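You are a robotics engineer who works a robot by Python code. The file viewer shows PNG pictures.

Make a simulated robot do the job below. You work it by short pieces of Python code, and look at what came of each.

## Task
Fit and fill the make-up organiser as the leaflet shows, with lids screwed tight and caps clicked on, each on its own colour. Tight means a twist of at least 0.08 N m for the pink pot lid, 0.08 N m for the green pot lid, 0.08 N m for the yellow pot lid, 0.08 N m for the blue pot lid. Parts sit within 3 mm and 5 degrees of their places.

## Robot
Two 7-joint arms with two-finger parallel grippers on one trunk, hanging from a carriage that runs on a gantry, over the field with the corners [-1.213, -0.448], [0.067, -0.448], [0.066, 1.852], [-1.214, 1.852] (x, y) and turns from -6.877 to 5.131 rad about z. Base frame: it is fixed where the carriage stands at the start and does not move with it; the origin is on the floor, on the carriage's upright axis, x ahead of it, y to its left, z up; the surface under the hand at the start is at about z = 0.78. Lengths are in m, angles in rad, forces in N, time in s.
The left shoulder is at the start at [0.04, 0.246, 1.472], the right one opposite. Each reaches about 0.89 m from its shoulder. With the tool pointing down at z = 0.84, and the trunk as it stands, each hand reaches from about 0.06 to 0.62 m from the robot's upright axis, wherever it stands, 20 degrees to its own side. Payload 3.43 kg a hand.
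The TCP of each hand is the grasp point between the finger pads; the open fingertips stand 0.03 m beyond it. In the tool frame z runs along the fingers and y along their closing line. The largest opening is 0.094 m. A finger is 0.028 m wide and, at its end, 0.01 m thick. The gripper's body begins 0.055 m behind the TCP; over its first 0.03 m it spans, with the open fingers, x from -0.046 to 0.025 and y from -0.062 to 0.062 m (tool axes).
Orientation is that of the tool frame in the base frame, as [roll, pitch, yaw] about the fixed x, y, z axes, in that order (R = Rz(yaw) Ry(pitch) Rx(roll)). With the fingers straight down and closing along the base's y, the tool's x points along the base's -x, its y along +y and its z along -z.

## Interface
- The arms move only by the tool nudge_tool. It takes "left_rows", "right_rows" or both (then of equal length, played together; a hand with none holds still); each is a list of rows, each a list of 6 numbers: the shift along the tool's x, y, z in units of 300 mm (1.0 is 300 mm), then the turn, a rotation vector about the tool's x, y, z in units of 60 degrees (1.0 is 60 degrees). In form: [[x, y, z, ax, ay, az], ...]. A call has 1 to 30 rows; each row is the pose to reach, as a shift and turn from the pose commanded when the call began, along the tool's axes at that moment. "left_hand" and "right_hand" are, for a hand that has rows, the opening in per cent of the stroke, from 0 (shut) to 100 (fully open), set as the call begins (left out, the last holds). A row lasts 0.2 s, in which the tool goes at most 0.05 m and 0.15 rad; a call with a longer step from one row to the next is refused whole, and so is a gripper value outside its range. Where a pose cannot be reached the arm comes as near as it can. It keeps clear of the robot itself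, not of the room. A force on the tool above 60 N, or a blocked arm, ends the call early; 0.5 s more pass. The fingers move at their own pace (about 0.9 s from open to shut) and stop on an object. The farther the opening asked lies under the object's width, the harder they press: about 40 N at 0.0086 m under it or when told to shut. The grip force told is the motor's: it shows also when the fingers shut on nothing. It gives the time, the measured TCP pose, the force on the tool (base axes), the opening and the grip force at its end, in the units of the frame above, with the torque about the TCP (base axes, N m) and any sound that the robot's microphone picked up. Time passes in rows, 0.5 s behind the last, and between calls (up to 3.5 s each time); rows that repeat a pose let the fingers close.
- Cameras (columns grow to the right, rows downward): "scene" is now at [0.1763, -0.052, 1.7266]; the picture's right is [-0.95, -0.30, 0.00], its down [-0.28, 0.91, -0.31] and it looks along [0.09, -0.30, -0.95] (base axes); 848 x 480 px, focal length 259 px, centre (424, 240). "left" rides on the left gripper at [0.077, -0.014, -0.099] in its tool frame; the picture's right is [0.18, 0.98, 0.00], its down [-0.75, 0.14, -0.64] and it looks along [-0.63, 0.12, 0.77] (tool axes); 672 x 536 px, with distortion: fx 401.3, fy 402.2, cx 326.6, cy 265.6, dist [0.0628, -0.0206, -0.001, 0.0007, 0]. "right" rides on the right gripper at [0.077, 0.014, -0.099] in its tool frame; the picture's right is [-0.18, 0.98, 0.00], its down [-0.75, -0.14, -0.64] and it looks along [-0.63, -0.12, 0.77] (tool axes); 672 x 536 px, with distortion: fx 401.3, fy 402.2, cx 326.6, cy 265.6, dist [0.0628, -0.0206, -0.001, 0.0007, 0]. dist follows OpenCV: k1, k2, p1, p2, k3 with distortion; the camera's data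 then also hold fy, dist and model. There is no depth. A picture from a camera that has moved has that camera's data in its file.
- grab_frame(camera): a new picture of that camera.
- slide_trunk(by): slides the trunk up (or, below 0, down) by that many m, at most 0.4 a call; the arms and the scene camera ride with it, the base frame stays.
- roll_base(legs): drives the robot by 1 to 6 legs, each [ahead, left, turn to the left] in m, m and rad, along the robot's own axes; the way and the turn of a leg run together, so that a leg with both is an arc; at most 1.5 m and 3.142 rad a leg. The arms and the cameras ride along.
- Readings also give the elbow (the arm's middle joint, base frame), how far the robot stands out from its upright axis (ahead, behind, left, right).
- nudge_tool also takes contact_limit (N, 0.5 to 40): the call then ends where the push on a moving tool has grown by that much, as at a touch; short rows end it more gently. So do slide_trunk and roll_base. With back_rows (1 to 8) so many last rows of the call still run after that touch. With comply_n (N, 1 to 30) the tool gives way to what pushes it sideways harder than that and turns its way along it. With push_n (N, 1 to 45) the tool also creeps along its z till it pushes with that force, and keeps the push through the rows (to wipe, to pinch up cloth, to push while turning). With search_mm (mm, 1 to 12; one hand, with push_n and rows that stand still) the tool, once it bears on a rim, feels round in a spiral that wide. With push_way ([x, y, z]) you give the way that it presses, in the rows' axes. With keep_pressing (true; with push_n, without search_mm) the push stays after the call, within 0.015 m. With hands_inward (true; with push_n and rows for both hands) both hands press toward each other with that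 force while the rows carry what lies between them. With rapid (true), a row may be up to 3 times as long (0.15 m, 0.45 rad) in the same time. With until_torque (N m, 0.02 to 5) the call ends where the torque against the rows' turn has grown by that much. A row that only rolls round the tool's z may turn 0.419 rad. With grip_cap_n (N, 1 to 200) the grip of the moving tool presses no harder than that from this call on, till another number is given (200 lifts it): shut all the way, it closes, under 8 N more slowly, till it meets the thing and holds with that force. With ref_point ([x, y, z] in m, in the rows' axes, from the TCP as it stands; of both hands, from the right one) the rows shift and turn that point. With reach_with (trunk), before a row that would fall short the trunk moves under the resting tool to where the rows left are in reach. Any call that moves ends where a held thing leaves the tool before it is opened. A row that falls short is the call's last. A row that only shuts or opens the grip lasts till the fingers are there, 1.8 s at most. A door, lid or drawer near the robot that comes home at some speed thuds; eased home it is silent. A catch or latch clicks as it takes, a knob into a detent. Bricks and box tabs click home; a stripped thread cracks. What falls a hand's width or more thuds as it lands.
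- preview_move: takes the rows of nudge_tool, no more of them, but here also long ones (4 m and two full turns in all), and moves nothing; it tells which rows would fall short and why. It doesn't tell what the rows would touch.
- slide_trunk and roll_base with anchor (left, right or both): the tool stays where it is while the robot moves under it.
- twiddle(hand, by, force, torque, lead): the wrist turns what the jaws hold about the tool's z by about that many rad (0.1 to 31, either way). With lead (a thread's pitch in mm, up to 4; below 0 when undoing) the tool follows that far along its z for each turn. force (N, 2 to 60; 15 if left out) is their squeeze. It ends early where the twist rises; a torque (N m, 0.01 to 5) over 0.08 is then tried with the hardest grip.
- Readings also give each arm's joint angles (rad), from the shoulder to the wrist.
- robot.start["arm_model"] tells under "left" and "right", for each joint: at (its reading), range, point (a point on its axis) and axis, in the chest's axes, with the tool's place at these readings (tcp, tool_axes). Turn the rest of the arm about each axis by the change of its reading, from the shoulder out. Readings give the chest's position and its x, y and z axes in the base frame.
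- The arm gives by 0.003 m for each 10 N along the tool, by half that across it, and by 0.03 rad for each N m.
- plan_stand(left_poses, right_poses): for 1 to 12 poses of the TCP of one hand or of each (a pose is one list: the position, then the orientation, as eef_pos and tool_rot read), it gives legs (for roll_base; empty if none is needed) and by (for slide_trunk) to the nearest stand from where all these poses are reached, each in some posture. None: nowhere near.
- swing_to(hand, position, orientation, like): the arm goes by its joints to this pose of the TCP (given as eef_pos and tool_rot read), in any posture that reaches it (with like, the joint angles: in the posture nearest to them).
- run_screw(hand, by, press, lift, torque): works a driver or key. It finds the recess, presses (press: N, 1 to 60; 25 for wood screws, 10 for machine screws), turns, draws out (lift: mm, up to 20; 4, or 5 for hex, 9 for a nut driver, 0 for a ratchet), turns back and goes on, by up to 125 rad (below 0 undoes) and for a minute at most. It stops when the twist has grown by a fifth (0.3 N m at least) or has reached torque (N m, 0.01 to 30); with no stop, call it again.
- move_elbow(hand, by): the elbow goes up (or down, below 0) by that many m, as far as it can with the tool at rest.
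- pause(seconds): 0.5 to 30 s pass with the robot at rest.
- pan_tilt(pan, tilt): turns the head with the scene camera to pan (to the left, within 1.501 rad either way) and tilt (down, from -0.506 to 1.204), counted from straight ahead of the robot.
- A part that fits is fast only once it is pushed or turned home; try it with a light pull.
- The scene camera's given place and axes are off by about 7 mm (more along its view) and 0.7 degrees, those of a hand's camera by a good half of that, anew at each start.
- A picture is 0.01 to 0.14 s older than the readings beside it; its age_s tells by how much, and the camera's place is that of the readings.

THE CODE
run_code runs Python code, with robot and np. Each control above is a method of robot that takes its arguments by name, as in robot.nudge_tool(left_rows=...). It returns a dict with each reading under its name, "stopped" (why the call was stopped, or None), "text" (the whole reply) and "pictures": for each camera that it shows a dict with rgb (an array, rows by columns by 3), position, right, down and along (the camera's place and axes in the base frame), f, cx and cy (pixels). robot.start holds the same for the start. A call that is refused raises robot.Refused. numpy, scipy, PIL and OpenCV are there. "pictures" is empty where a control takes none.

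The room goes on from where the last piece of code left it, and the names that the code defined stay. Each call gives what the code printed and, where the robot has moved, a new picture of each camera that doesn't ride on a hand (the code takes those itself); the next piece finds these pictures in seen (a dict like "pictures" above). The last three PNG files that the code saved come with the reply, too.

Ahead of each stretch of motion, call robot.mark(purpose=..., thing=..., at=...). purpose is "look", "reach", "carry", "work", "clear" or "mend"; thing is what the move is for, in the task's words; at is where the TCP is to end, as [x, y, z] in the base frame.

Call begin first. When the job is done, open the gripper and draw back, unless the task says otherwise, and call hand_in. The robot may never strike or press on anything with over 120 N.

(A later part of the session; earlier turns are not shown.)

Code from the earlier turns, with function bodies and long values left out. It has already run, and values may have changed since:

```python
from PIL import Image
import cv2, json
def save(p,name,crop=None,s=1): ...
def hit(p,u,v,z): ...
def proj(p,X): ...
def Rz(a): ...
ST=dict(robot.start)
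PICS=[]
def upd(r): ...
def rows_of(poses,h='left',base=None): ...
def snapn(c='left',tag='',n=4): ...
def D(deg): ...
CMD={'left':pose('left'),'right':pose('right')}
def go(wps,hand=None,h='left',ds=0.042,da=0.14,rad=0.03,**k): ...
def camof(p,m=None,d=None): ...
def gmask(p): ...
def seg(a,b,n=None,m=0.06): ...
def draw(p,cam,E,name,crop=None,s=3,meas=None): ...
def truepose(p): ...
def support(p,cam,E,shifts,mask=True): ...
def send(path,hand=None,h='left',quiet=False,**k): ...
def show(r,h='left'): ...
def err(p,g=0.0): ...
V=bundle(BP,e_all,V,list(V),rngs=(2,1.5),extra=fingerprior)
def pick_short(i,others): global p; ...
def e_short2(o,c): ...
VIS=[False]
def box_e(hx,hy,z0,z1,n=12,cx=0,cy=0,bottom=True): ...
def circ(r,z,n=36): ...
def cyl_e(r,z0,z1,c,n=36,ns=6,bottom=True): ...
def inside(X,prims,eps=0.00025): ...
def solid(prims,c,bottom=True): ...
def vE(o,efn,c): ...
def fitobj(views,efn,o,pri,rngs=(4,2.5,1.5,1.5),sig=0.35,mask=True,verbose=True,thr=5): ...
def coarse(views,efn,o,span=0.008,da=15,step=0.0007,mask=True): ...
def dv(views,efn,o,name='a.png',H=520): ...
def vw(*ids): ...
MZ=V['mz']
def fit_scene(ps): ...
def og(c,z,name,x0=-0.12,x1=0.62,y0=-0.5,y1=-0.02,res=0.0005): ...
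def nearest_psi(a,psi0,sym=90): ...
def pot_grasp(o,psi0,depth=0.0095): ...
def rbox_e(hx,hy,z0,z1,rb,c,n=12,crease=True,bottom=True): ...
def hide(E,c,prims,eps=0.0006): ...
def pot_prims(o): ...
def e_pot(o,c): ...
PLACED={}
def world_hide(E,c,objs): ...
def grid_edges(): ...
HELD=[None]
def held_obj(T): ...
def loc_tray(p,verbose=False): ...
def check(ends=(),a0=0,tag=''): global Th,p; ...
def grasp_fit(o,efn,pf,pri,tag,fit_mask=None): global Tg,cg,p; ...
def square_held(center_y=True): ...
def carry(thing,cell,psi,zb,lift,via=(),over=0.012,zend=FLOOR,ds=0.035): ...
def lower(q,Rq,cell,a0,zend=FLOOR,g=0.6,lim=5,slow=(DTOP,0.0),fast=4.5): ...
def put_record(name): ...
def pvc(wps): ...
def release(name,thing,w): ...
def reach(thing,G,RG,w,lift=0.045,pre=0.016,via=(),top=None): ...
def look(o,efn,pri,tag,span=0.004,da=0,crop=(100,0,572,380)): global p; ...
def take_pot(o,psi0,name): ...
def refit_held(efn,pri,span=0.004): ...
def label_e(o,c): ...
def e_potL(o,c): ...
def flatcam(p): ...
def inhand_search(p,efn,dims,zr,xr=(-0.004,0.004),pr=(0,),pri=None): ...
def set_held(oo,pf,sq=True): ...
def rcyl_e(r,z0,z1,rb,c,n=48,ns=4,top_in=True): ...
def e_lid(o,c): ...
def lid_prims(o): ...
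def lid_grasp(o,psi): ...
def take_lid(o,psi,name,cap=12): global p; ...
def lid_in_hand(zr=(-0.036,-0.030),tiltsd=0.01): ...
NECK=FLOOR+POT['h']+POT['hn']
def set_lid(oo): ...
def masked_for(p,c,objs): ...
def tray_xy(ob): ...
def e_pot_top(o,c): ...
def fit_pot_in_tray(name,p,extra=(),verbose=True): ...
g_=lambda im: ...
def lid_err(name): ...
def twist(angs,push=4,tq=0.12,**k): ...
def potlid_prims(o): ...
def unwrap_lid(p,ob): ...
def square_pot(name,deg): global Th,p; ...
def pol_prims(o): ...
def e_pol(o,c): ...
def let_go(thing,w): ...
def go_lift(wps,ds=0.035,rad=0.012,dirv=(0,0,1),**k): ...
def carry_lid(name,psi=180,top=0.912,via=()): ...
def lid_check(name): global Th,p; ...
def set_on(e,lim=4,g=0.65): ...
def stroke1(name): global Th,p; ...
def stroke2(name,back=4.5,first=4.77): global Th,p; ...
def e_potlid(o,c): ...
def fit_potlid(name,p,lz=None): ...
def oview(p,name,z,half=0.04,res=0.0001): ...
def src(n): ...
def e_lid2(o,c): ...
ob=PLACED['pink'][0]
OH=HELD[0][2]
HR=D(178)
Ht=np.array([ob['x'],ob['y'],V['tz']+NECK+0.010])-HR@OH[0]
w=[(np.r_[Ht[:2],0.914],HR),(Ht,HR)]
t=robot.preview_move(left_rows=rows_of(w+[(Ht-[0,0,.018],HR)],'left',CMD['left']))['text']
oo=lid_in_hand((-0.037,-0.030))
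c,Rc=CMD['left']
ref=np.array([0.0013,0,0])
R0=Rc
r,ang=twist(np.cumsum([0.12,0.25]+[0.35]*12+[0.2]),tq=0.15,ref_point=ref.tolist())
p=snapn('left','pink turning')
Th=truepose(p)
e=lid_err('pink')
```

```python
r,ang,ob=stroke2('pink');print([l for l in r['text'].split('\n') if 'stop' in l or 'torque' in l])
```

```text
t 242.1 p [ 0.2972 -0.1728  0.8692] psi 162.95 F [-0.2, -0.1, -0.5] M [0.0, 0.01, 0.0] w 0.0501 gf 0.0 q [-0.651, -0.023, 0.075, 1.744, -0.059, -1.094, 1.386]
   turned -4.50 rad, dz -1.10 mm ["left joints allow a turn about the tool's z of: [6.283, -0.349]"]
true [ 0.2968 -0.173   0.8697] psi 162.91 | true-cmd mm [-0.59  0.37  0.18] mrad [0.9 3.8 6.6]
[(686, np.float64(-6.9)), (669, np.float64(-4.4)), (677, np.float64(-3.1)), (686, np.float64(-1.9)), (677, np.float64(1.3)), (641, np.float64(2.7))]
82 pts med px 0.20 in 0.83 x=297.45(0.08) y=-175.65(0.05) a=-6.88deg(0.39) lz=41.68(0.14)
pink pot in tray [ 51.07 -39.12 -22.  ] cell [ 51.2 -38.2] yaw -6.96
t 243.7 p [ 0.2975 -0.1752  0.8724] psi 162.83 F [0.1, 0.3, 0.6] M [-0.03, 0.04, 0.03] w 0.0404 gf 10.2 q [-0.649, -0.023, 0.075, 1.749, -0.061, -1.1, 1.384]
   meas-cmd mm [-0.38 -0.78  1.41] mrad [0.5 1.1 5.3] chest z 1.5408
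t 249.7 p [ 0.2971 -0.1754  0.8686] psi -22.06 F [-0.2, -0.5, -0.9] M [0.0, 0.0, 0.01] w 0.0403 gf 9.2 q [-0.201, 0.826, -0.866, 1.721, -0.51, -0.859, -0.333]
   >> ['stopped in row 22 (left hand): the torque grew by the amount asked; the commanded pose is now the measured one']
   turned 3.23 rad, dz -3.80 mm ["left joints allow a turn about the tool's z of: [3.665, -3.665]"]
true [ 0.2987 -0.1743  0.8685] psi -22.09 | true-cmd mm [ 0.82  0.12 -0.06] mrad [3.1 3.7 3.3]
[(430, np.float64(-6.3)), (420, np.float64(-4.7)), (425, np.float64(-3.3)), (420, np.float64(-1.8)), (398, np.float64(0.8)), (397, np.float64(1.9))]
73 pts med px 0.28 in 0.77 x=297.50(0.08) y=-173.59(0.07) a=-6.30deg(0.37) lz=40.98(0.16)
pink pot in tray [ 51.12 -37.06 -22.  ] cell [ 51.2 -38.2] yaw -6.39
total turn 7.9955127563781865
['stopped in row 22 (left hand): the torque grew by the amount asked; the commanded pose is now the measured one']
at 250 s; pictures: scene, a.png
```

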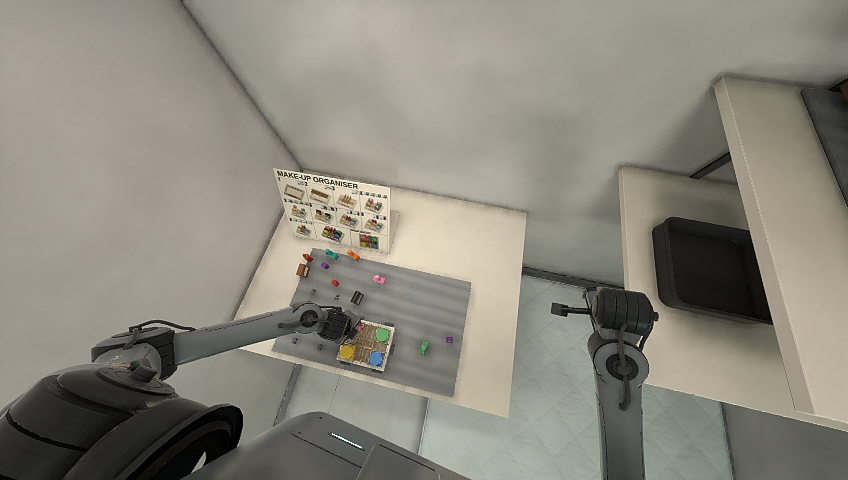

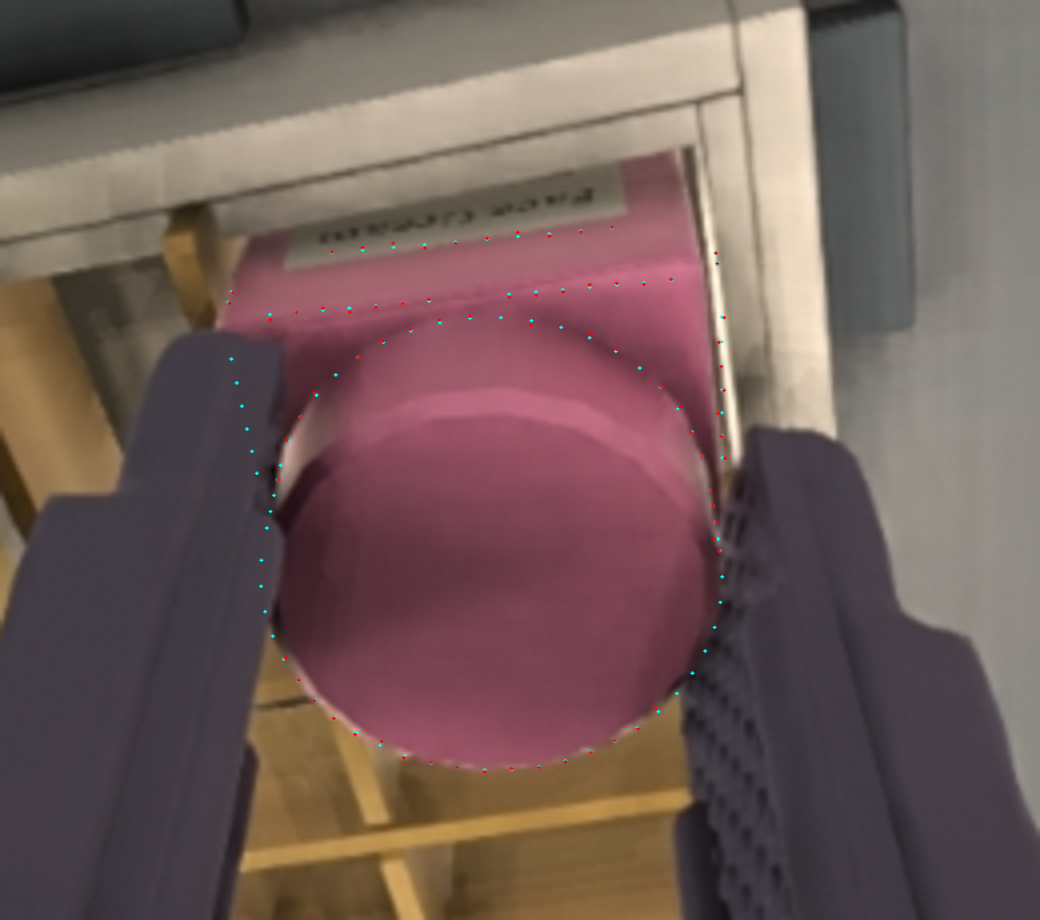

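```python
robot.mark(purpose='work',thing='pink pot',at=CMD['left'][0].tolist())
ob=square_pot('pink',6.2)
Image.fromarray(oview(p,'pink',0.836)).save('b.png')
```

```text
true [ 0.2989 -0.1754  0.8686] psi -16.05 | true-cmd mm [ 0.98 -0.43  0.01] mrad [1.9 5.  0.6]
[(380, np.float64(-4.9)), (382, np.float64(-3.6)), (433, np.float64(-1.2)), (425, np.float64(0.0)), (428, np.float64(0.2)), (431, np.float64(2.7))]
70 pts med px 0.29 in 0.86 x=297.46(0.08) y=-174.76(0.07) a=-0.61deg(0.37) lz=40.88(0.15)
pink pot in tray [ 51.09 -38.23 -22.  ] cell [ 51.2 -38.2] yaw -0.7
at 250 s; pictures: scene, a.png, b.png
```

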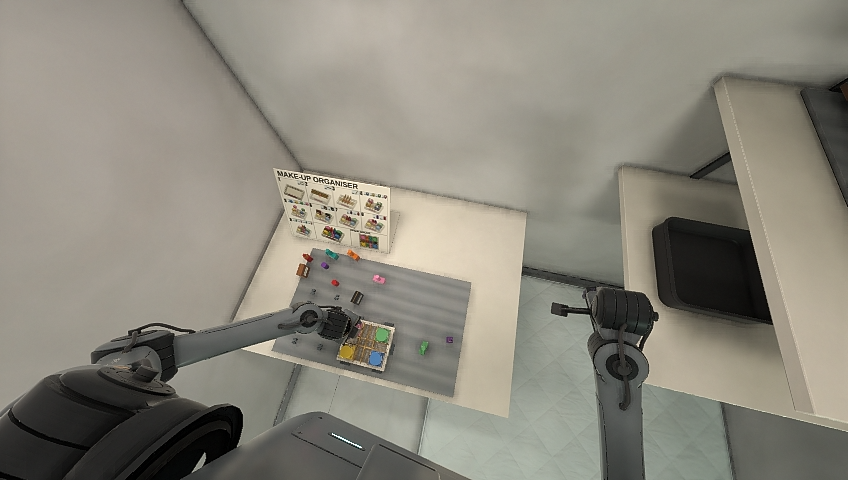

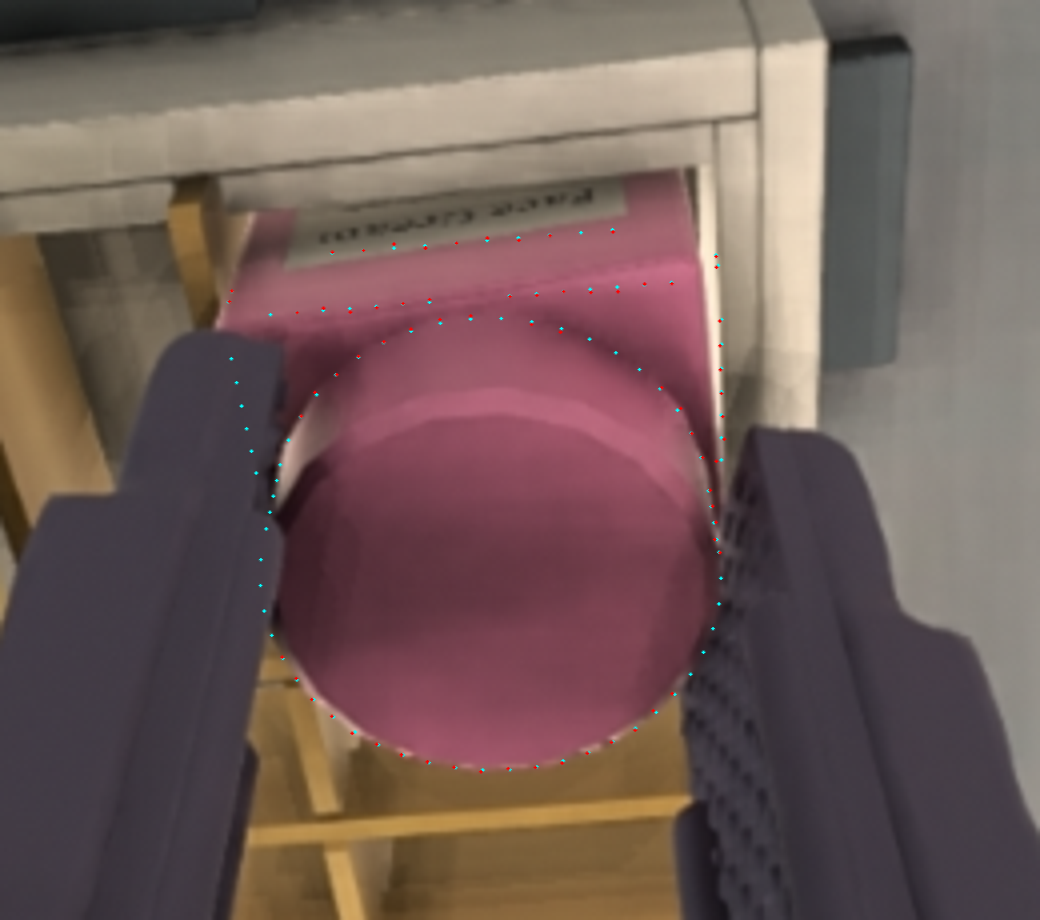

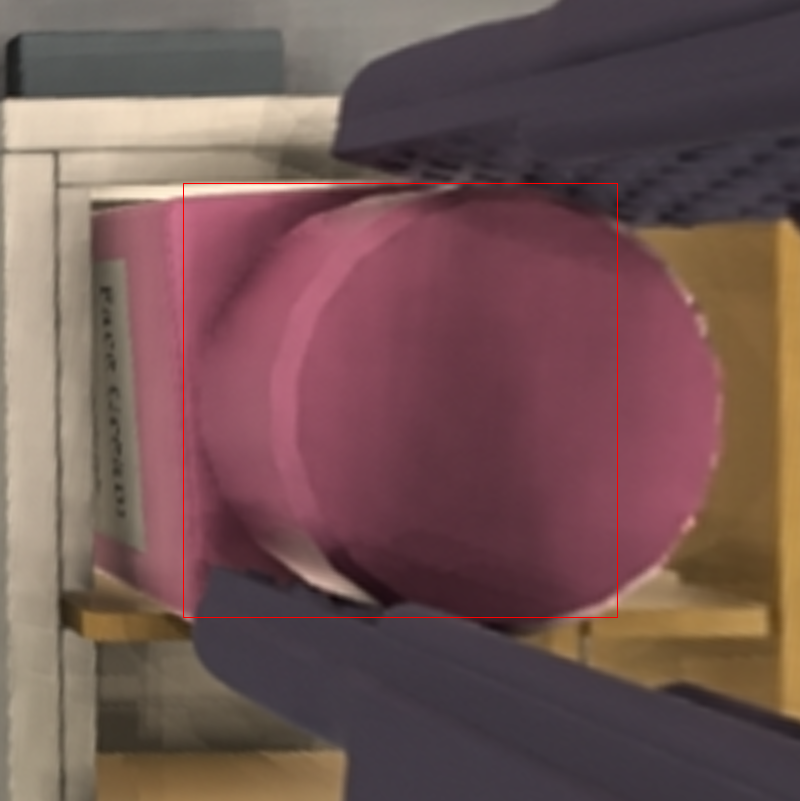

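```python
def edge_yaw(p,name,z=0.8355,half=0.032,res=0.0002):
    """dominant straight-edge direction round the pot's shoulder, in a top view"""
    im=oview(p,name,z,half,res);return im
def pot_yaw_scan(p,name,show=True):
    c=camof(p);ob=dict(PLACED[name][0],rx=0,ry=0);out=[]
    a=np.arange(-0.0024,0.00241,0.0002);sh=np.array([(x,y,0) for x in a for y in a])
    for da in np.arange(-7,7.1,1):
        q_=dict(ob,a=V['tyaw']+np.radians(da));s=support(p,c,vE(q_,e_potlid,c),sh);out.append((int(da),int(s.max())))
    return out
print(pot_yaw_scan(p,'pink'))
ids={q['tag']:i for i,q in enumerate(PICS)}
ims=[oview(PICS[ids[t]],n,0.8355,0.034,0.00015) for t,n in [('pink tight','pink'),('pink squared','pink'),('pink turning','green'),('blue squared','blue'),('lid on pink','yellow'),('pink turning','blue'),('yellow squared','yellow'),('green squared','green')]]
Image.fromarray(np.vstack([np.hstack(ims[:4]),np.hstack(ims[4:])])).save('a.png')
```

```text
[(-7, 383), (-6, 383), (-5, 390), (-4, 395), (-3, 420), (-2, 426), (-1, 436), (0, 441), (1, 446), (2, 442), (3, 445), (4, 442), (5, 427), (6, 427), (7, 416)]
at 250 s; pictures: a.png
```

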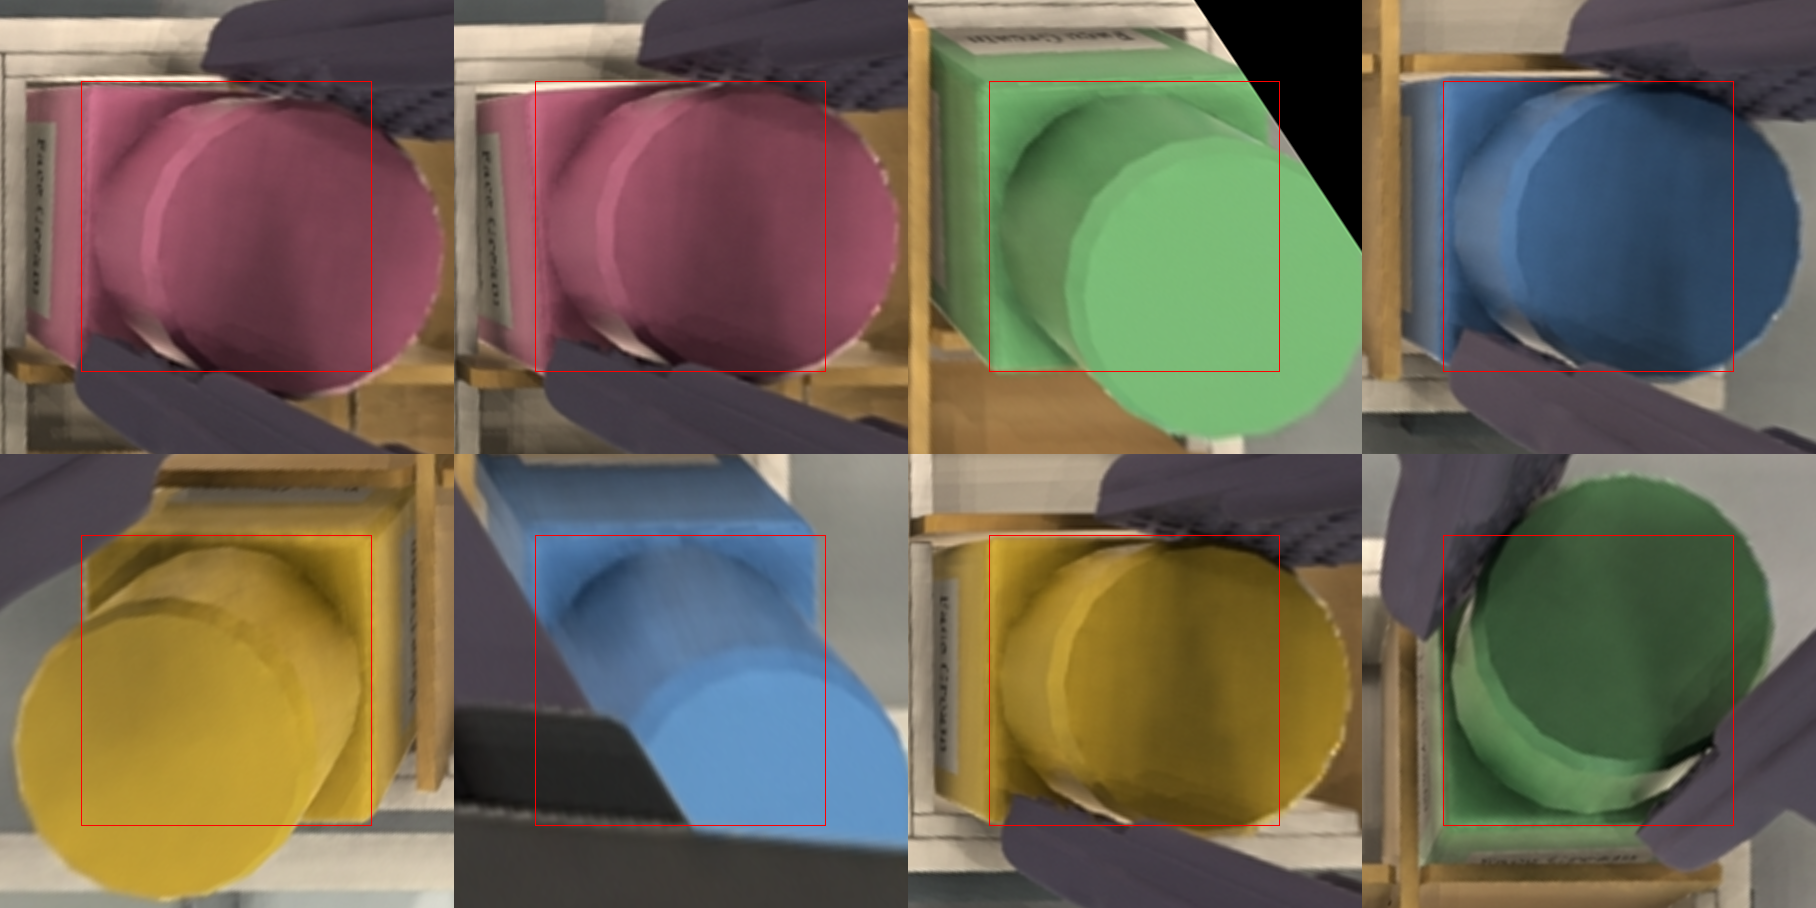

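```python
robot.mark(purpose='mend',thing='pink pot',at=CMD['left'][0].tolist())
c,Rc=CMD['left'];send([(c,Rz(np.radians(-2))@Rc),(c,Rz(np.radians(-4))@Rc)],quiet=True)
p=snapn('left','pink squared 2');loc_tray(p);err(p);Th=truepose(p)
Image.fromarray(oview(p,'pink',0.8355)).save('b.png');print(pot_yaw_scan(p,'pink'))
# which pictures show the palettes
def seen_in(X,maxd=0.3):
    ids=[]
    for i,q in enumerate(PICS):
        if q['rgb'].shape[1]!=672 or 'tcp' not in q: continue
        try: c=camof(q)
        except Exception as e: continue
        d=np.array(X)-c['position']
        if d@c['along']>0.55*np.linalg.norm(d) and np.linalg.norm(d)<maxd:
            uv=proj(c,np.array([X]))[0]
            if 20<uv[0]<650 and 10<uv[1]<500 and not gmask(q)[int(uv[1]),int(uv[0])]: ids.append((i,round(float(np.linalg.norm(d)),3)))
    return ids
print(seen_in([0.328,-0.279,0.812]));print(seen_in([0.565,-0.335,0.812],0.45))
```

```text
true [ 0.2985 -0.1755  0.8688] psi -19.84 | true-cmd mm [ 0.56 -0.51  0.17] mrad [2.  4.6 4.1]
[(-7, 390), (-6, 398), (-5, 415), (-4, 426), (-3, 429), (-2, 423), (-1, 424), (0, 436), (1, 438), (2, 431), (3, 421), (4, 423), (5, 391), (6, 388), (7, 374)]
[(10, 0.25), (14, 0.248), (15, 0.247), (16, 0.245), (51, 0.256), (55, 0.29), (85, 0.226), (86, 0.215), (88, 0.224), (89, 0.185), (90, 0.189), (91, 0.186)]
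[(3, 0.42), (4, 0.42)]
at 251 s; pictures: scene, b.png
```

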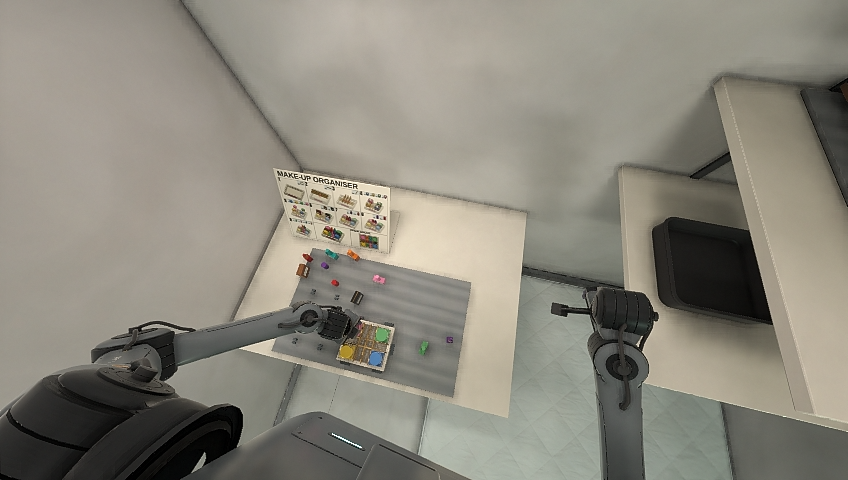

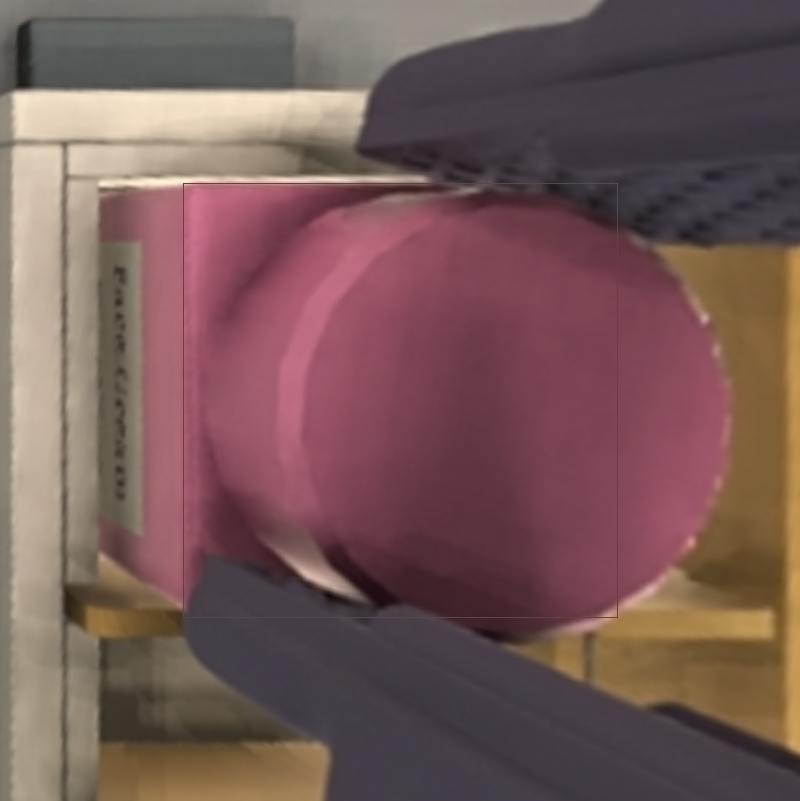

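```python
PLACED['pink'][0].update(a=V['tyaw'],yaw=0)
def cropat(i,X,half=0.045,S=380):
    q=PICS[i];c=camof(q);X=np.array(X);uv=proj(c,X[None])[0];r=int(half*401/((X-c['position'])@c['along']))
    im=Image.fromarray(q['rgb']).crop((int(uv[0])-r,int(uv[1])-r,int(uv[0])+r,int(uv[1])+r)).resize((S,S),Image.BICUBIC);im=np.array(im);cv2.putText(im,str(i),(4,22),0,0.8,(255,255,0),2);return im
X=[0.328,-0.279,0.812]
ims=[cropat(i,X) for i in (10,51,55,85,88,89,90,91)]
Image.fromarray(np.vstack([np.hstack(ims[:4]),np.hstack(ims[4:])])).save('a.png')
q=PICS[4];Image.fromarray(q['rgb']).resize((672*2,536*2),Image.BICUBIC).save('b.png')
```

```text
at 251 s; pictures: a.png, b.png
```

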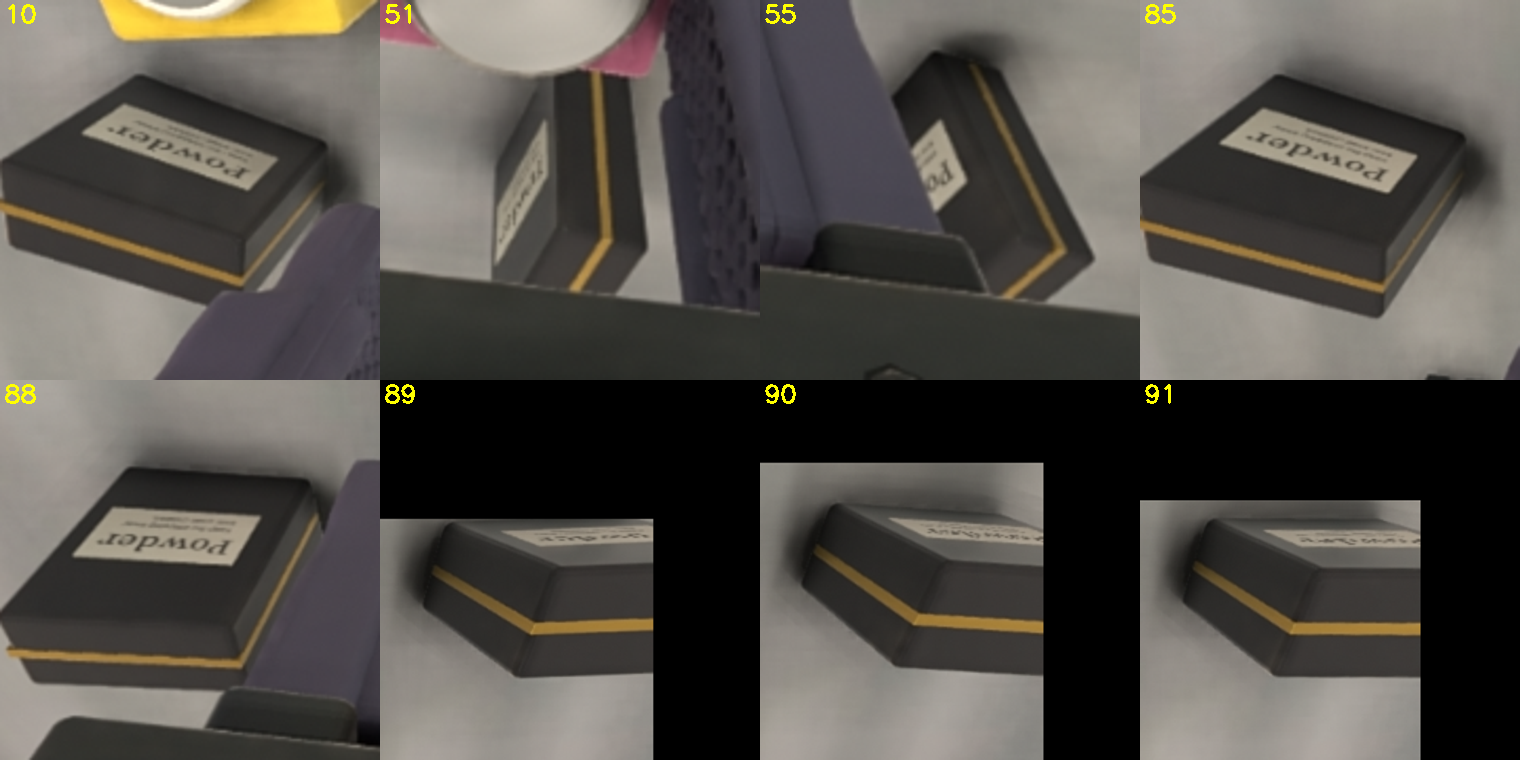

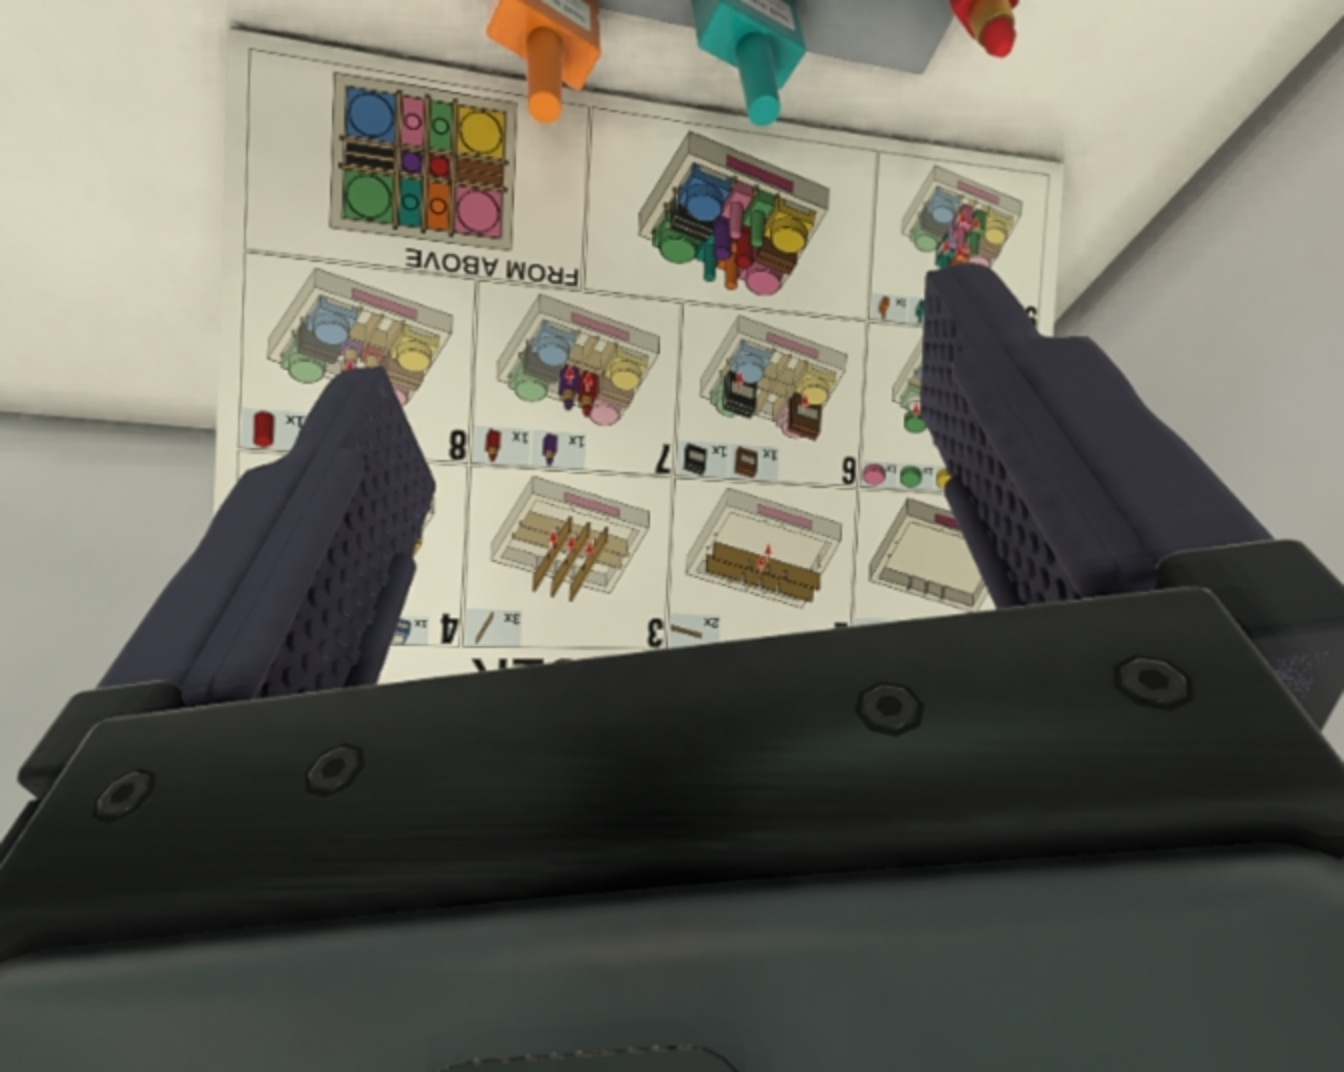

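```python
def pal_prims(o): return [('b',o['hx'],o['hy'],0,o['h'])]
def e_pal(o,c):
    B=rbox_e(o['hx'],o['hy'],0,o['h'],0.0012,c,n=14,crease=False)
    b=o.get('bw',0.001);e=0.0002;L=[]
    for sy in(1,-1):
        E=seg((-o['hx'],sy*b,o['h']+e),(o['hx'],sy*b,o['h']+e),12,.1);L.append(E)
        for sx in(1,-1):
            E=seg((sx*(o['hx']+e),sy*b,0),(sx*(o['hx']+e),sy*b,o['h']),10,.1)
            if VIS[0] and sx*c[0]-o['hx']<0.02: E[:]=np.nan
            L.append(E)
    return np.vstack([B]+L)
o=dict(x=0.328,y=-0.279,z=MZ,a=np.radians(77),hx=0.022,hy=0.010,h=0.050,bw=0.001)
v=vw(10,85,86,88,89,90,51)
o=coarse(v[1:4],e_pal,o,0.008,10)
o=fitobj(v,e_pal,o,dict(x=.003,y=.003,a=.1,hx=.002,hy=.001,h=.005),rngs=(6,4,3,2))
o=fitobj(v,e_pal,o,dict(x=.003,y=.003,a=.1,hx=.002,hy=.001,h=.005,bw=.0003),rngs=(2,1.5,1.5))
dv([v[i] for i in (0,1,3,4)],e_pal,o,H=380);PAL={'black':o}
```

```text
433 pts med px 0.54 in 0.56 x=331.65(0.05) y=-283.53(0.04) a=76.69deg(0.14) hx=22.68(0.03) hy=10.35(0.05) h=48.50(0.08)
390 pts med px 0.34 in 0.62 x=331.64(0.07) y=-283.44(0.06) a=76.90deg(0.17) hx=22.71(0.04) hy=10.19(0.07) h=48.81(0.11) bw=1.18(0.06)
at 251 s; pictures: none, as the robot has not moved
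```

View /tmp/a.png

```text
The path /tmp/a.png does not exist. Please provide a valid path.
```

```python
ims=[]
for q,c in [v[i] for i in (0,1,3,4)]:
    E=vE(o,e_pal,c);E=E[~np.isnan(E).any(1)];im=draw(q,c,E,None);ims.append(cv2.resize(im,(700,600),interpolation=cv2.INTER_AREA))
Image.fromarray(np.vstack([np.hstack(ims[:2]),np.hstack(ims[2:])])).save('a.png')
for vv in v: fitobj([vv],e_pal,o,dict(x=.003,y=.003,a=.1,hx=.002,hy=.001,h=.005),rngs=(2,1.5,1.5))
```

```text
84 pts med px 0.12 in 0.86 x=330.00(0.48) y=-282.70(0.46) a=77.79deg(0.65) hx=22.49(0.17) hy=9.87(0.12) h=49.82(0.87)
111 pts med px 0.19 in 0.94 x=331.14(0.44) y=-283.08(0.37) a=78.91deg(0.28) hx=22.90(0.12) hy=9.89(0.10) h=48.84(0.61)
88 pts med px 0.12 in 0.98 x=331.21(0.42) y=-283.39(0.37) a=79.31deg(0.34) hx=23.16(0.15) hy=9.58(0.13) h=49.90(0.50)
64 pts med px 0.14 in 0.88 x=332.39(0.46) y=-284.85(0.46) a=78.59deg(0.47) hx=23.66(0.16) hy=9.98(0.17) h=48.47(0.53)
23 pts med px 0.13 in 1.00 x=332.74(0.46) y=-283.48(1.67) a=79.43deg(0.62) hx=22.78(1.67) hy=10.79(0.16) h=53.02(1.09)
32 pts med px 0.08 in 1.00 x=332.74(1.04) y=-283.94(2.15) a=79.81deg(0.63) hx=22.57(1.80) hy=10.63(0.32) h=49.62(3.46)
41 pts med px 0.29 in 0.71 x=332.83(0.42) y=-283.54(0.53) a=76.74deg(1.23) hx=22.26(0.51) hy=11.40(0.66) h=45.04(0.77)
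at 251 s; pictures: a.png
```

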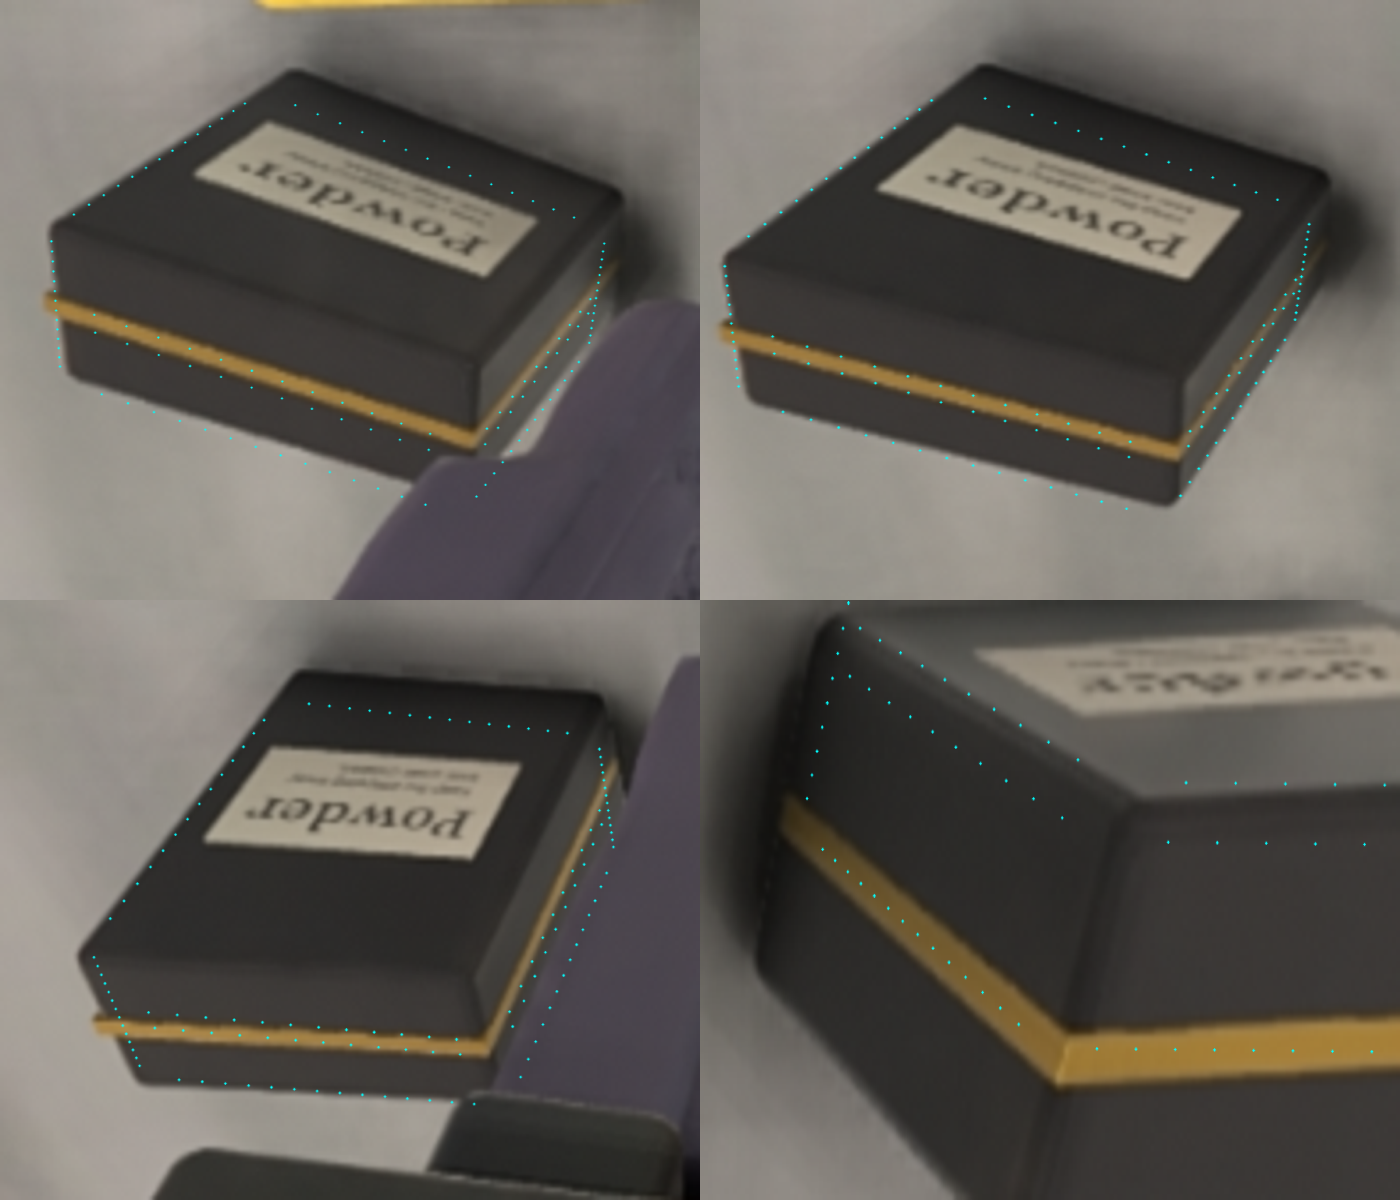

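```python
v=vw(10,85,88,89,90)
res=[]
for h in np.arange(0.048,0.068,0.002):
    q_=dict(x=0.326,y=-0.280,z=MZ,a=np.radians(78),hx=0.0215,hy=0.0098,h=h,bw=0.001)
    q_=coarse(v,e_pal,q_,0.007,2.5)
    s=sum(support(pp,cc,vE(q_,e_pal,cc),np.zeros((1,3)))[0] for pp,cc in v);res.append((s,q_));print(round(h,3),round(s),np.round([q_['x'],q_['y'],np.degrees(q_['a'])],4))
o=max(res,key=lambda t:t[0])[1]
o=fitobj(v,e_pal,o,dict(x=.003,y=.003,a=.1,hx=.002,hy=.001,h=.005),rngs=(3,2,1.5))
o=fitobj(v,e_pal,o,dict(x=.003,y=.003,a=.1,hx=.002,hy=.001,h=.005,bw=.0003),rngs=(1.5,1.5))
def mosaic(v,efn,o,name='a.png',cols=2,W=700,H=600):
    ims=[]
    for q,c in v:
        E=vE(o,efn,c);E=E[~np.isnan(E).any(1)];uv=proj(c,E[:,:3]);m=(uv.min(0)+uv.max(0))/2;r=max((np.ptp(uv,axis=0)/2+12)/[W,H])
        crop=(int(m[0]-r*W),int(m[1]-r*H),int(m[0]+r*W),int(m[1]+r*H));s=max(1,int(np.ceil(W/(2*r*W))))
        im=draw(q,c,E,None,crop,s);ims.append(cv2.resize(im,(W,H),interpolation=cv2.INTER_AREA))
    while len(ims)%cols: ims.append(ims[0]*0)
    Image.fromarray(np.vstack([np.hstack(ims[i:i+cols]) for i in range(0,len(ims),cols)])).save(name)
mosaic(v[:4],e_pal,o)
```

```text
0.048 2633 [ 0.3316 -0.2849 75.5   ]
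0.05 2590 [ 0.3302 -0.2835 75.5   ]
0.052 2502 [ 0.3288 -0.2821 78.    ]
0.054 3073 [ 0.326  -0.2793 80.5   ]
0.056 3680 [ 0.326  -0.2786 80.5   ]
0.058 3042 [ 0.3253 -0.2779 78.    ]
0.06 2421 [ 0.326  -0.2786 80.5   ]
0.062 2515 [ 0.3211 -0.2737 80.5   ]
0.064 2274 [ 0.326  -0.2786 80.5   ]
0.066 2311 [ 0.326  -0.2786 80.5   ]
0.068 2158 [ 0.326  -0.2786 80.5   ]
409 pts med px 0.24 in 0.87 x=326.06(0.03) y=-278.74(0.03) a=79.66deg(0.12) hx=21.88(0.03) hy=9.67(0.04) h=55.67(0.06)
405 pts med px 0.21 in 0.92 x=325.94(0.03) y=-278.67(0.03) a=79.44deg(0.10) hx=21.87(0.03) hy=9.54(0.04) h=55.88(0.06) bw=1.08(0.03)
at 251 s; pictures: a.png
```

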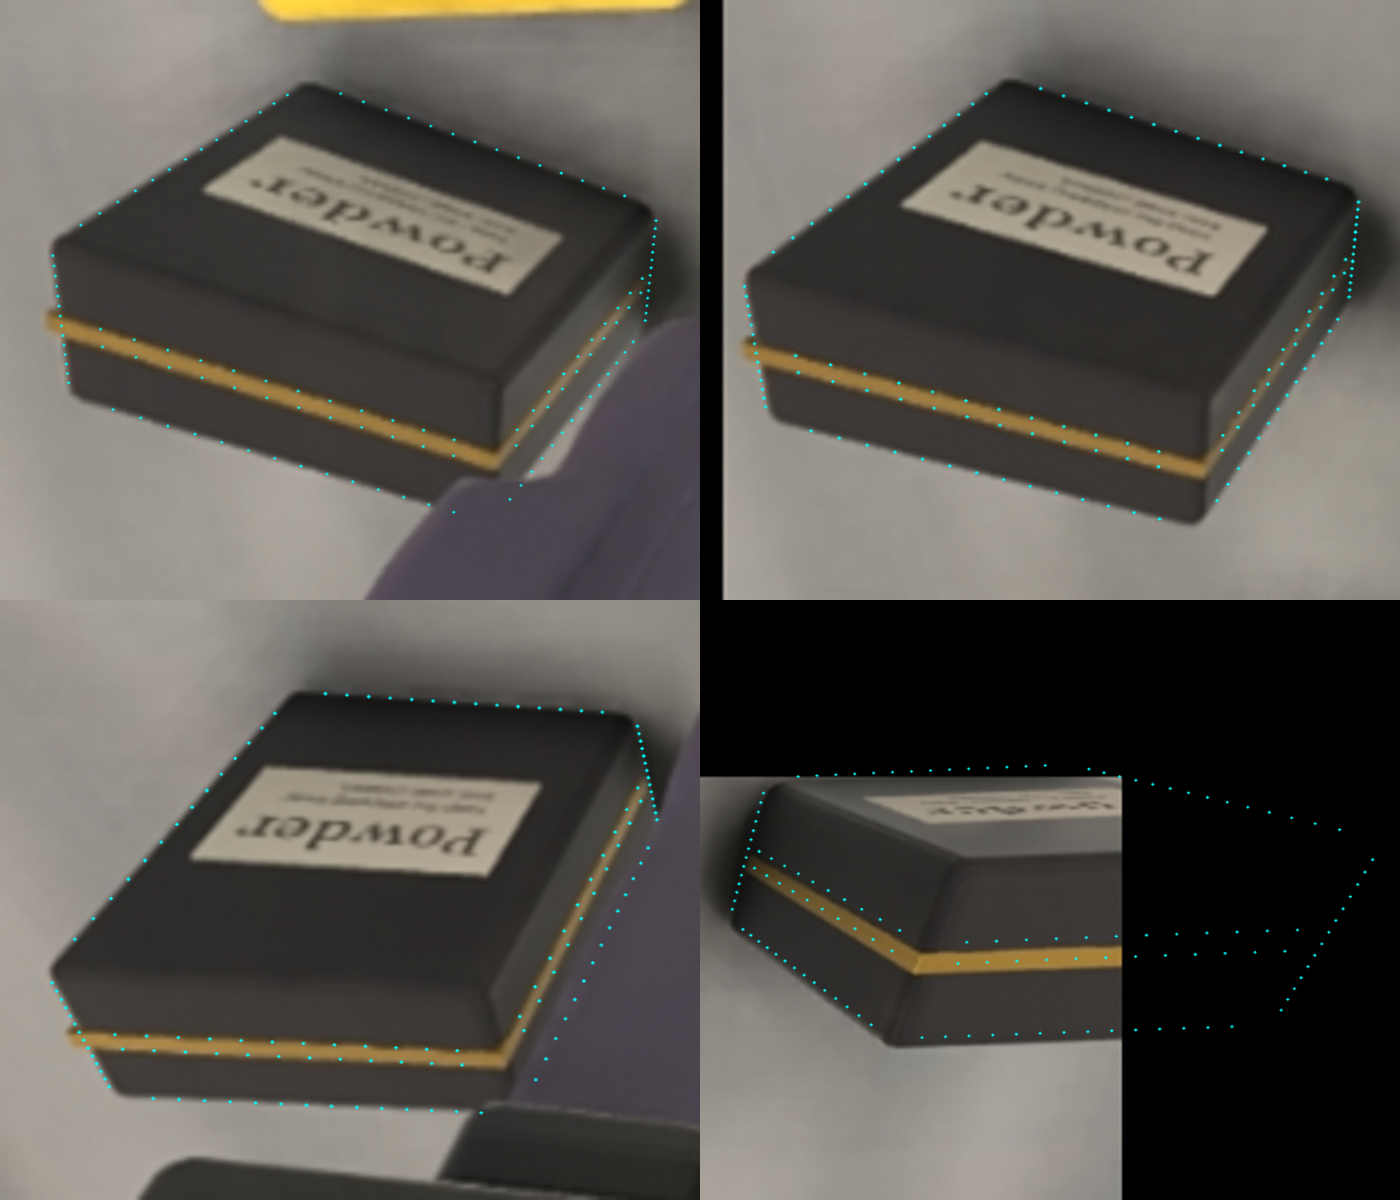

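```python
PAL={'black':o};PALD={k:o[k] for k in('hx','hy','h','bw')}
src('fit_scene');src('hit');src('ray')
s=snapn('scene','scene after lids',n=8)
print(s['position'],ST['left_elbow'] if 'left_elbow' in ST else [k for k in ST])
for uv,z in [((525,271),0),((590,284),0),((222,343),0.78),((265,230),0.78),((526,212),0.78),((400,190),0.78)]:
    print(uv,hit(s,uv,z) if hit.__code__.co_argcount==3 else hit(s,*uv,z))
for uv in [(187,8),(240,85),(290,158)]:
    X=hit(s,uv,0.9) if hit.__code__.co_argcount==3 else hit(s,*uv,0.9);d=X-s['position'];print(uv,d[:2]/np.linalg.norm(d[:2]))
Image.fromarray(s['rgb']).crop((270,225,400,325)).resize((1300,1000),Image.BICUBIC).save('a.png')
```

```text
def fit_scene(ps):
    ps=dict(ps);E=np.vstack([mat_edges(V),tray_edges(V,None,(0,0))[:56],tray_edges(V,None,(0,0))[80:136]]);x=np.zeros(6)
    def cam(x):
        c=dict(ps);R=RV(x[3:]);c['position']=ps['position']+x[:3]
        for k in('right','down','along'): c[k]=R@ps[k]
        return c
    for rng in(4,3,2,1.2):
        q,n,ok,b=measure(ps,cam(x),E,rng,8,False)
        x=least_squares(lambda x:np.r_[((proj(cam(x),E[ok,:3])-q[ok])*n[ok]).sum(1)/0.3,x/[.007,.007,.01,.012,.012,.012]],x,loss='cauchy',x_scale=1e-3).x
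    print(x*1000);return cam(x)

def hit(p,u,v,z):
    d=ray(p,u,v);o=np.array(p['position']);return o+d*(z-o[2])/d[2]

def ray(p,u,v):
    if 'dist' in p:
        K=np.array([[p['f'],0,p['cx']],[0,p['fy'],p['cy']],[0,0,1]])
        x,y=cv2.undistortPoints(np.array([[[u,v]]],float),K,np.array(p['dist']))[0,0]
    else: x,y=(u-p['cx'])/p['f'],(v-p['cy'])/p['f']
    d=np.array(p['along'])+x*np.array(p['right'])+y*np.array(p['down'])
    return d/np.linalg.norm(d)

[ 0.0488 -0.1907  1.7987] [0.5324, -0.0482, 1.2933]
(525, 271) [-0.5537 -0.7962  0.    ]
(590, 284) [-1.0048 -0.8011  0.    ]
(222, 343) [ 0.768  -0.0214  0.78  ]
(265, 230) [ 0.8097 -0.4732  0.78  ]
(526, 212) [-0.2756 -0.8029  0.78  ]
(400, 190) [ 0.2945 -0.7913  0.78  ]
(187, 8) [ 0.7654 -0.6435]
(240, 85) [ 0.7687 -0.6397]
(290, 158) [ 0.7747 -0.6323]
at 251 s; pictures: a.png
```

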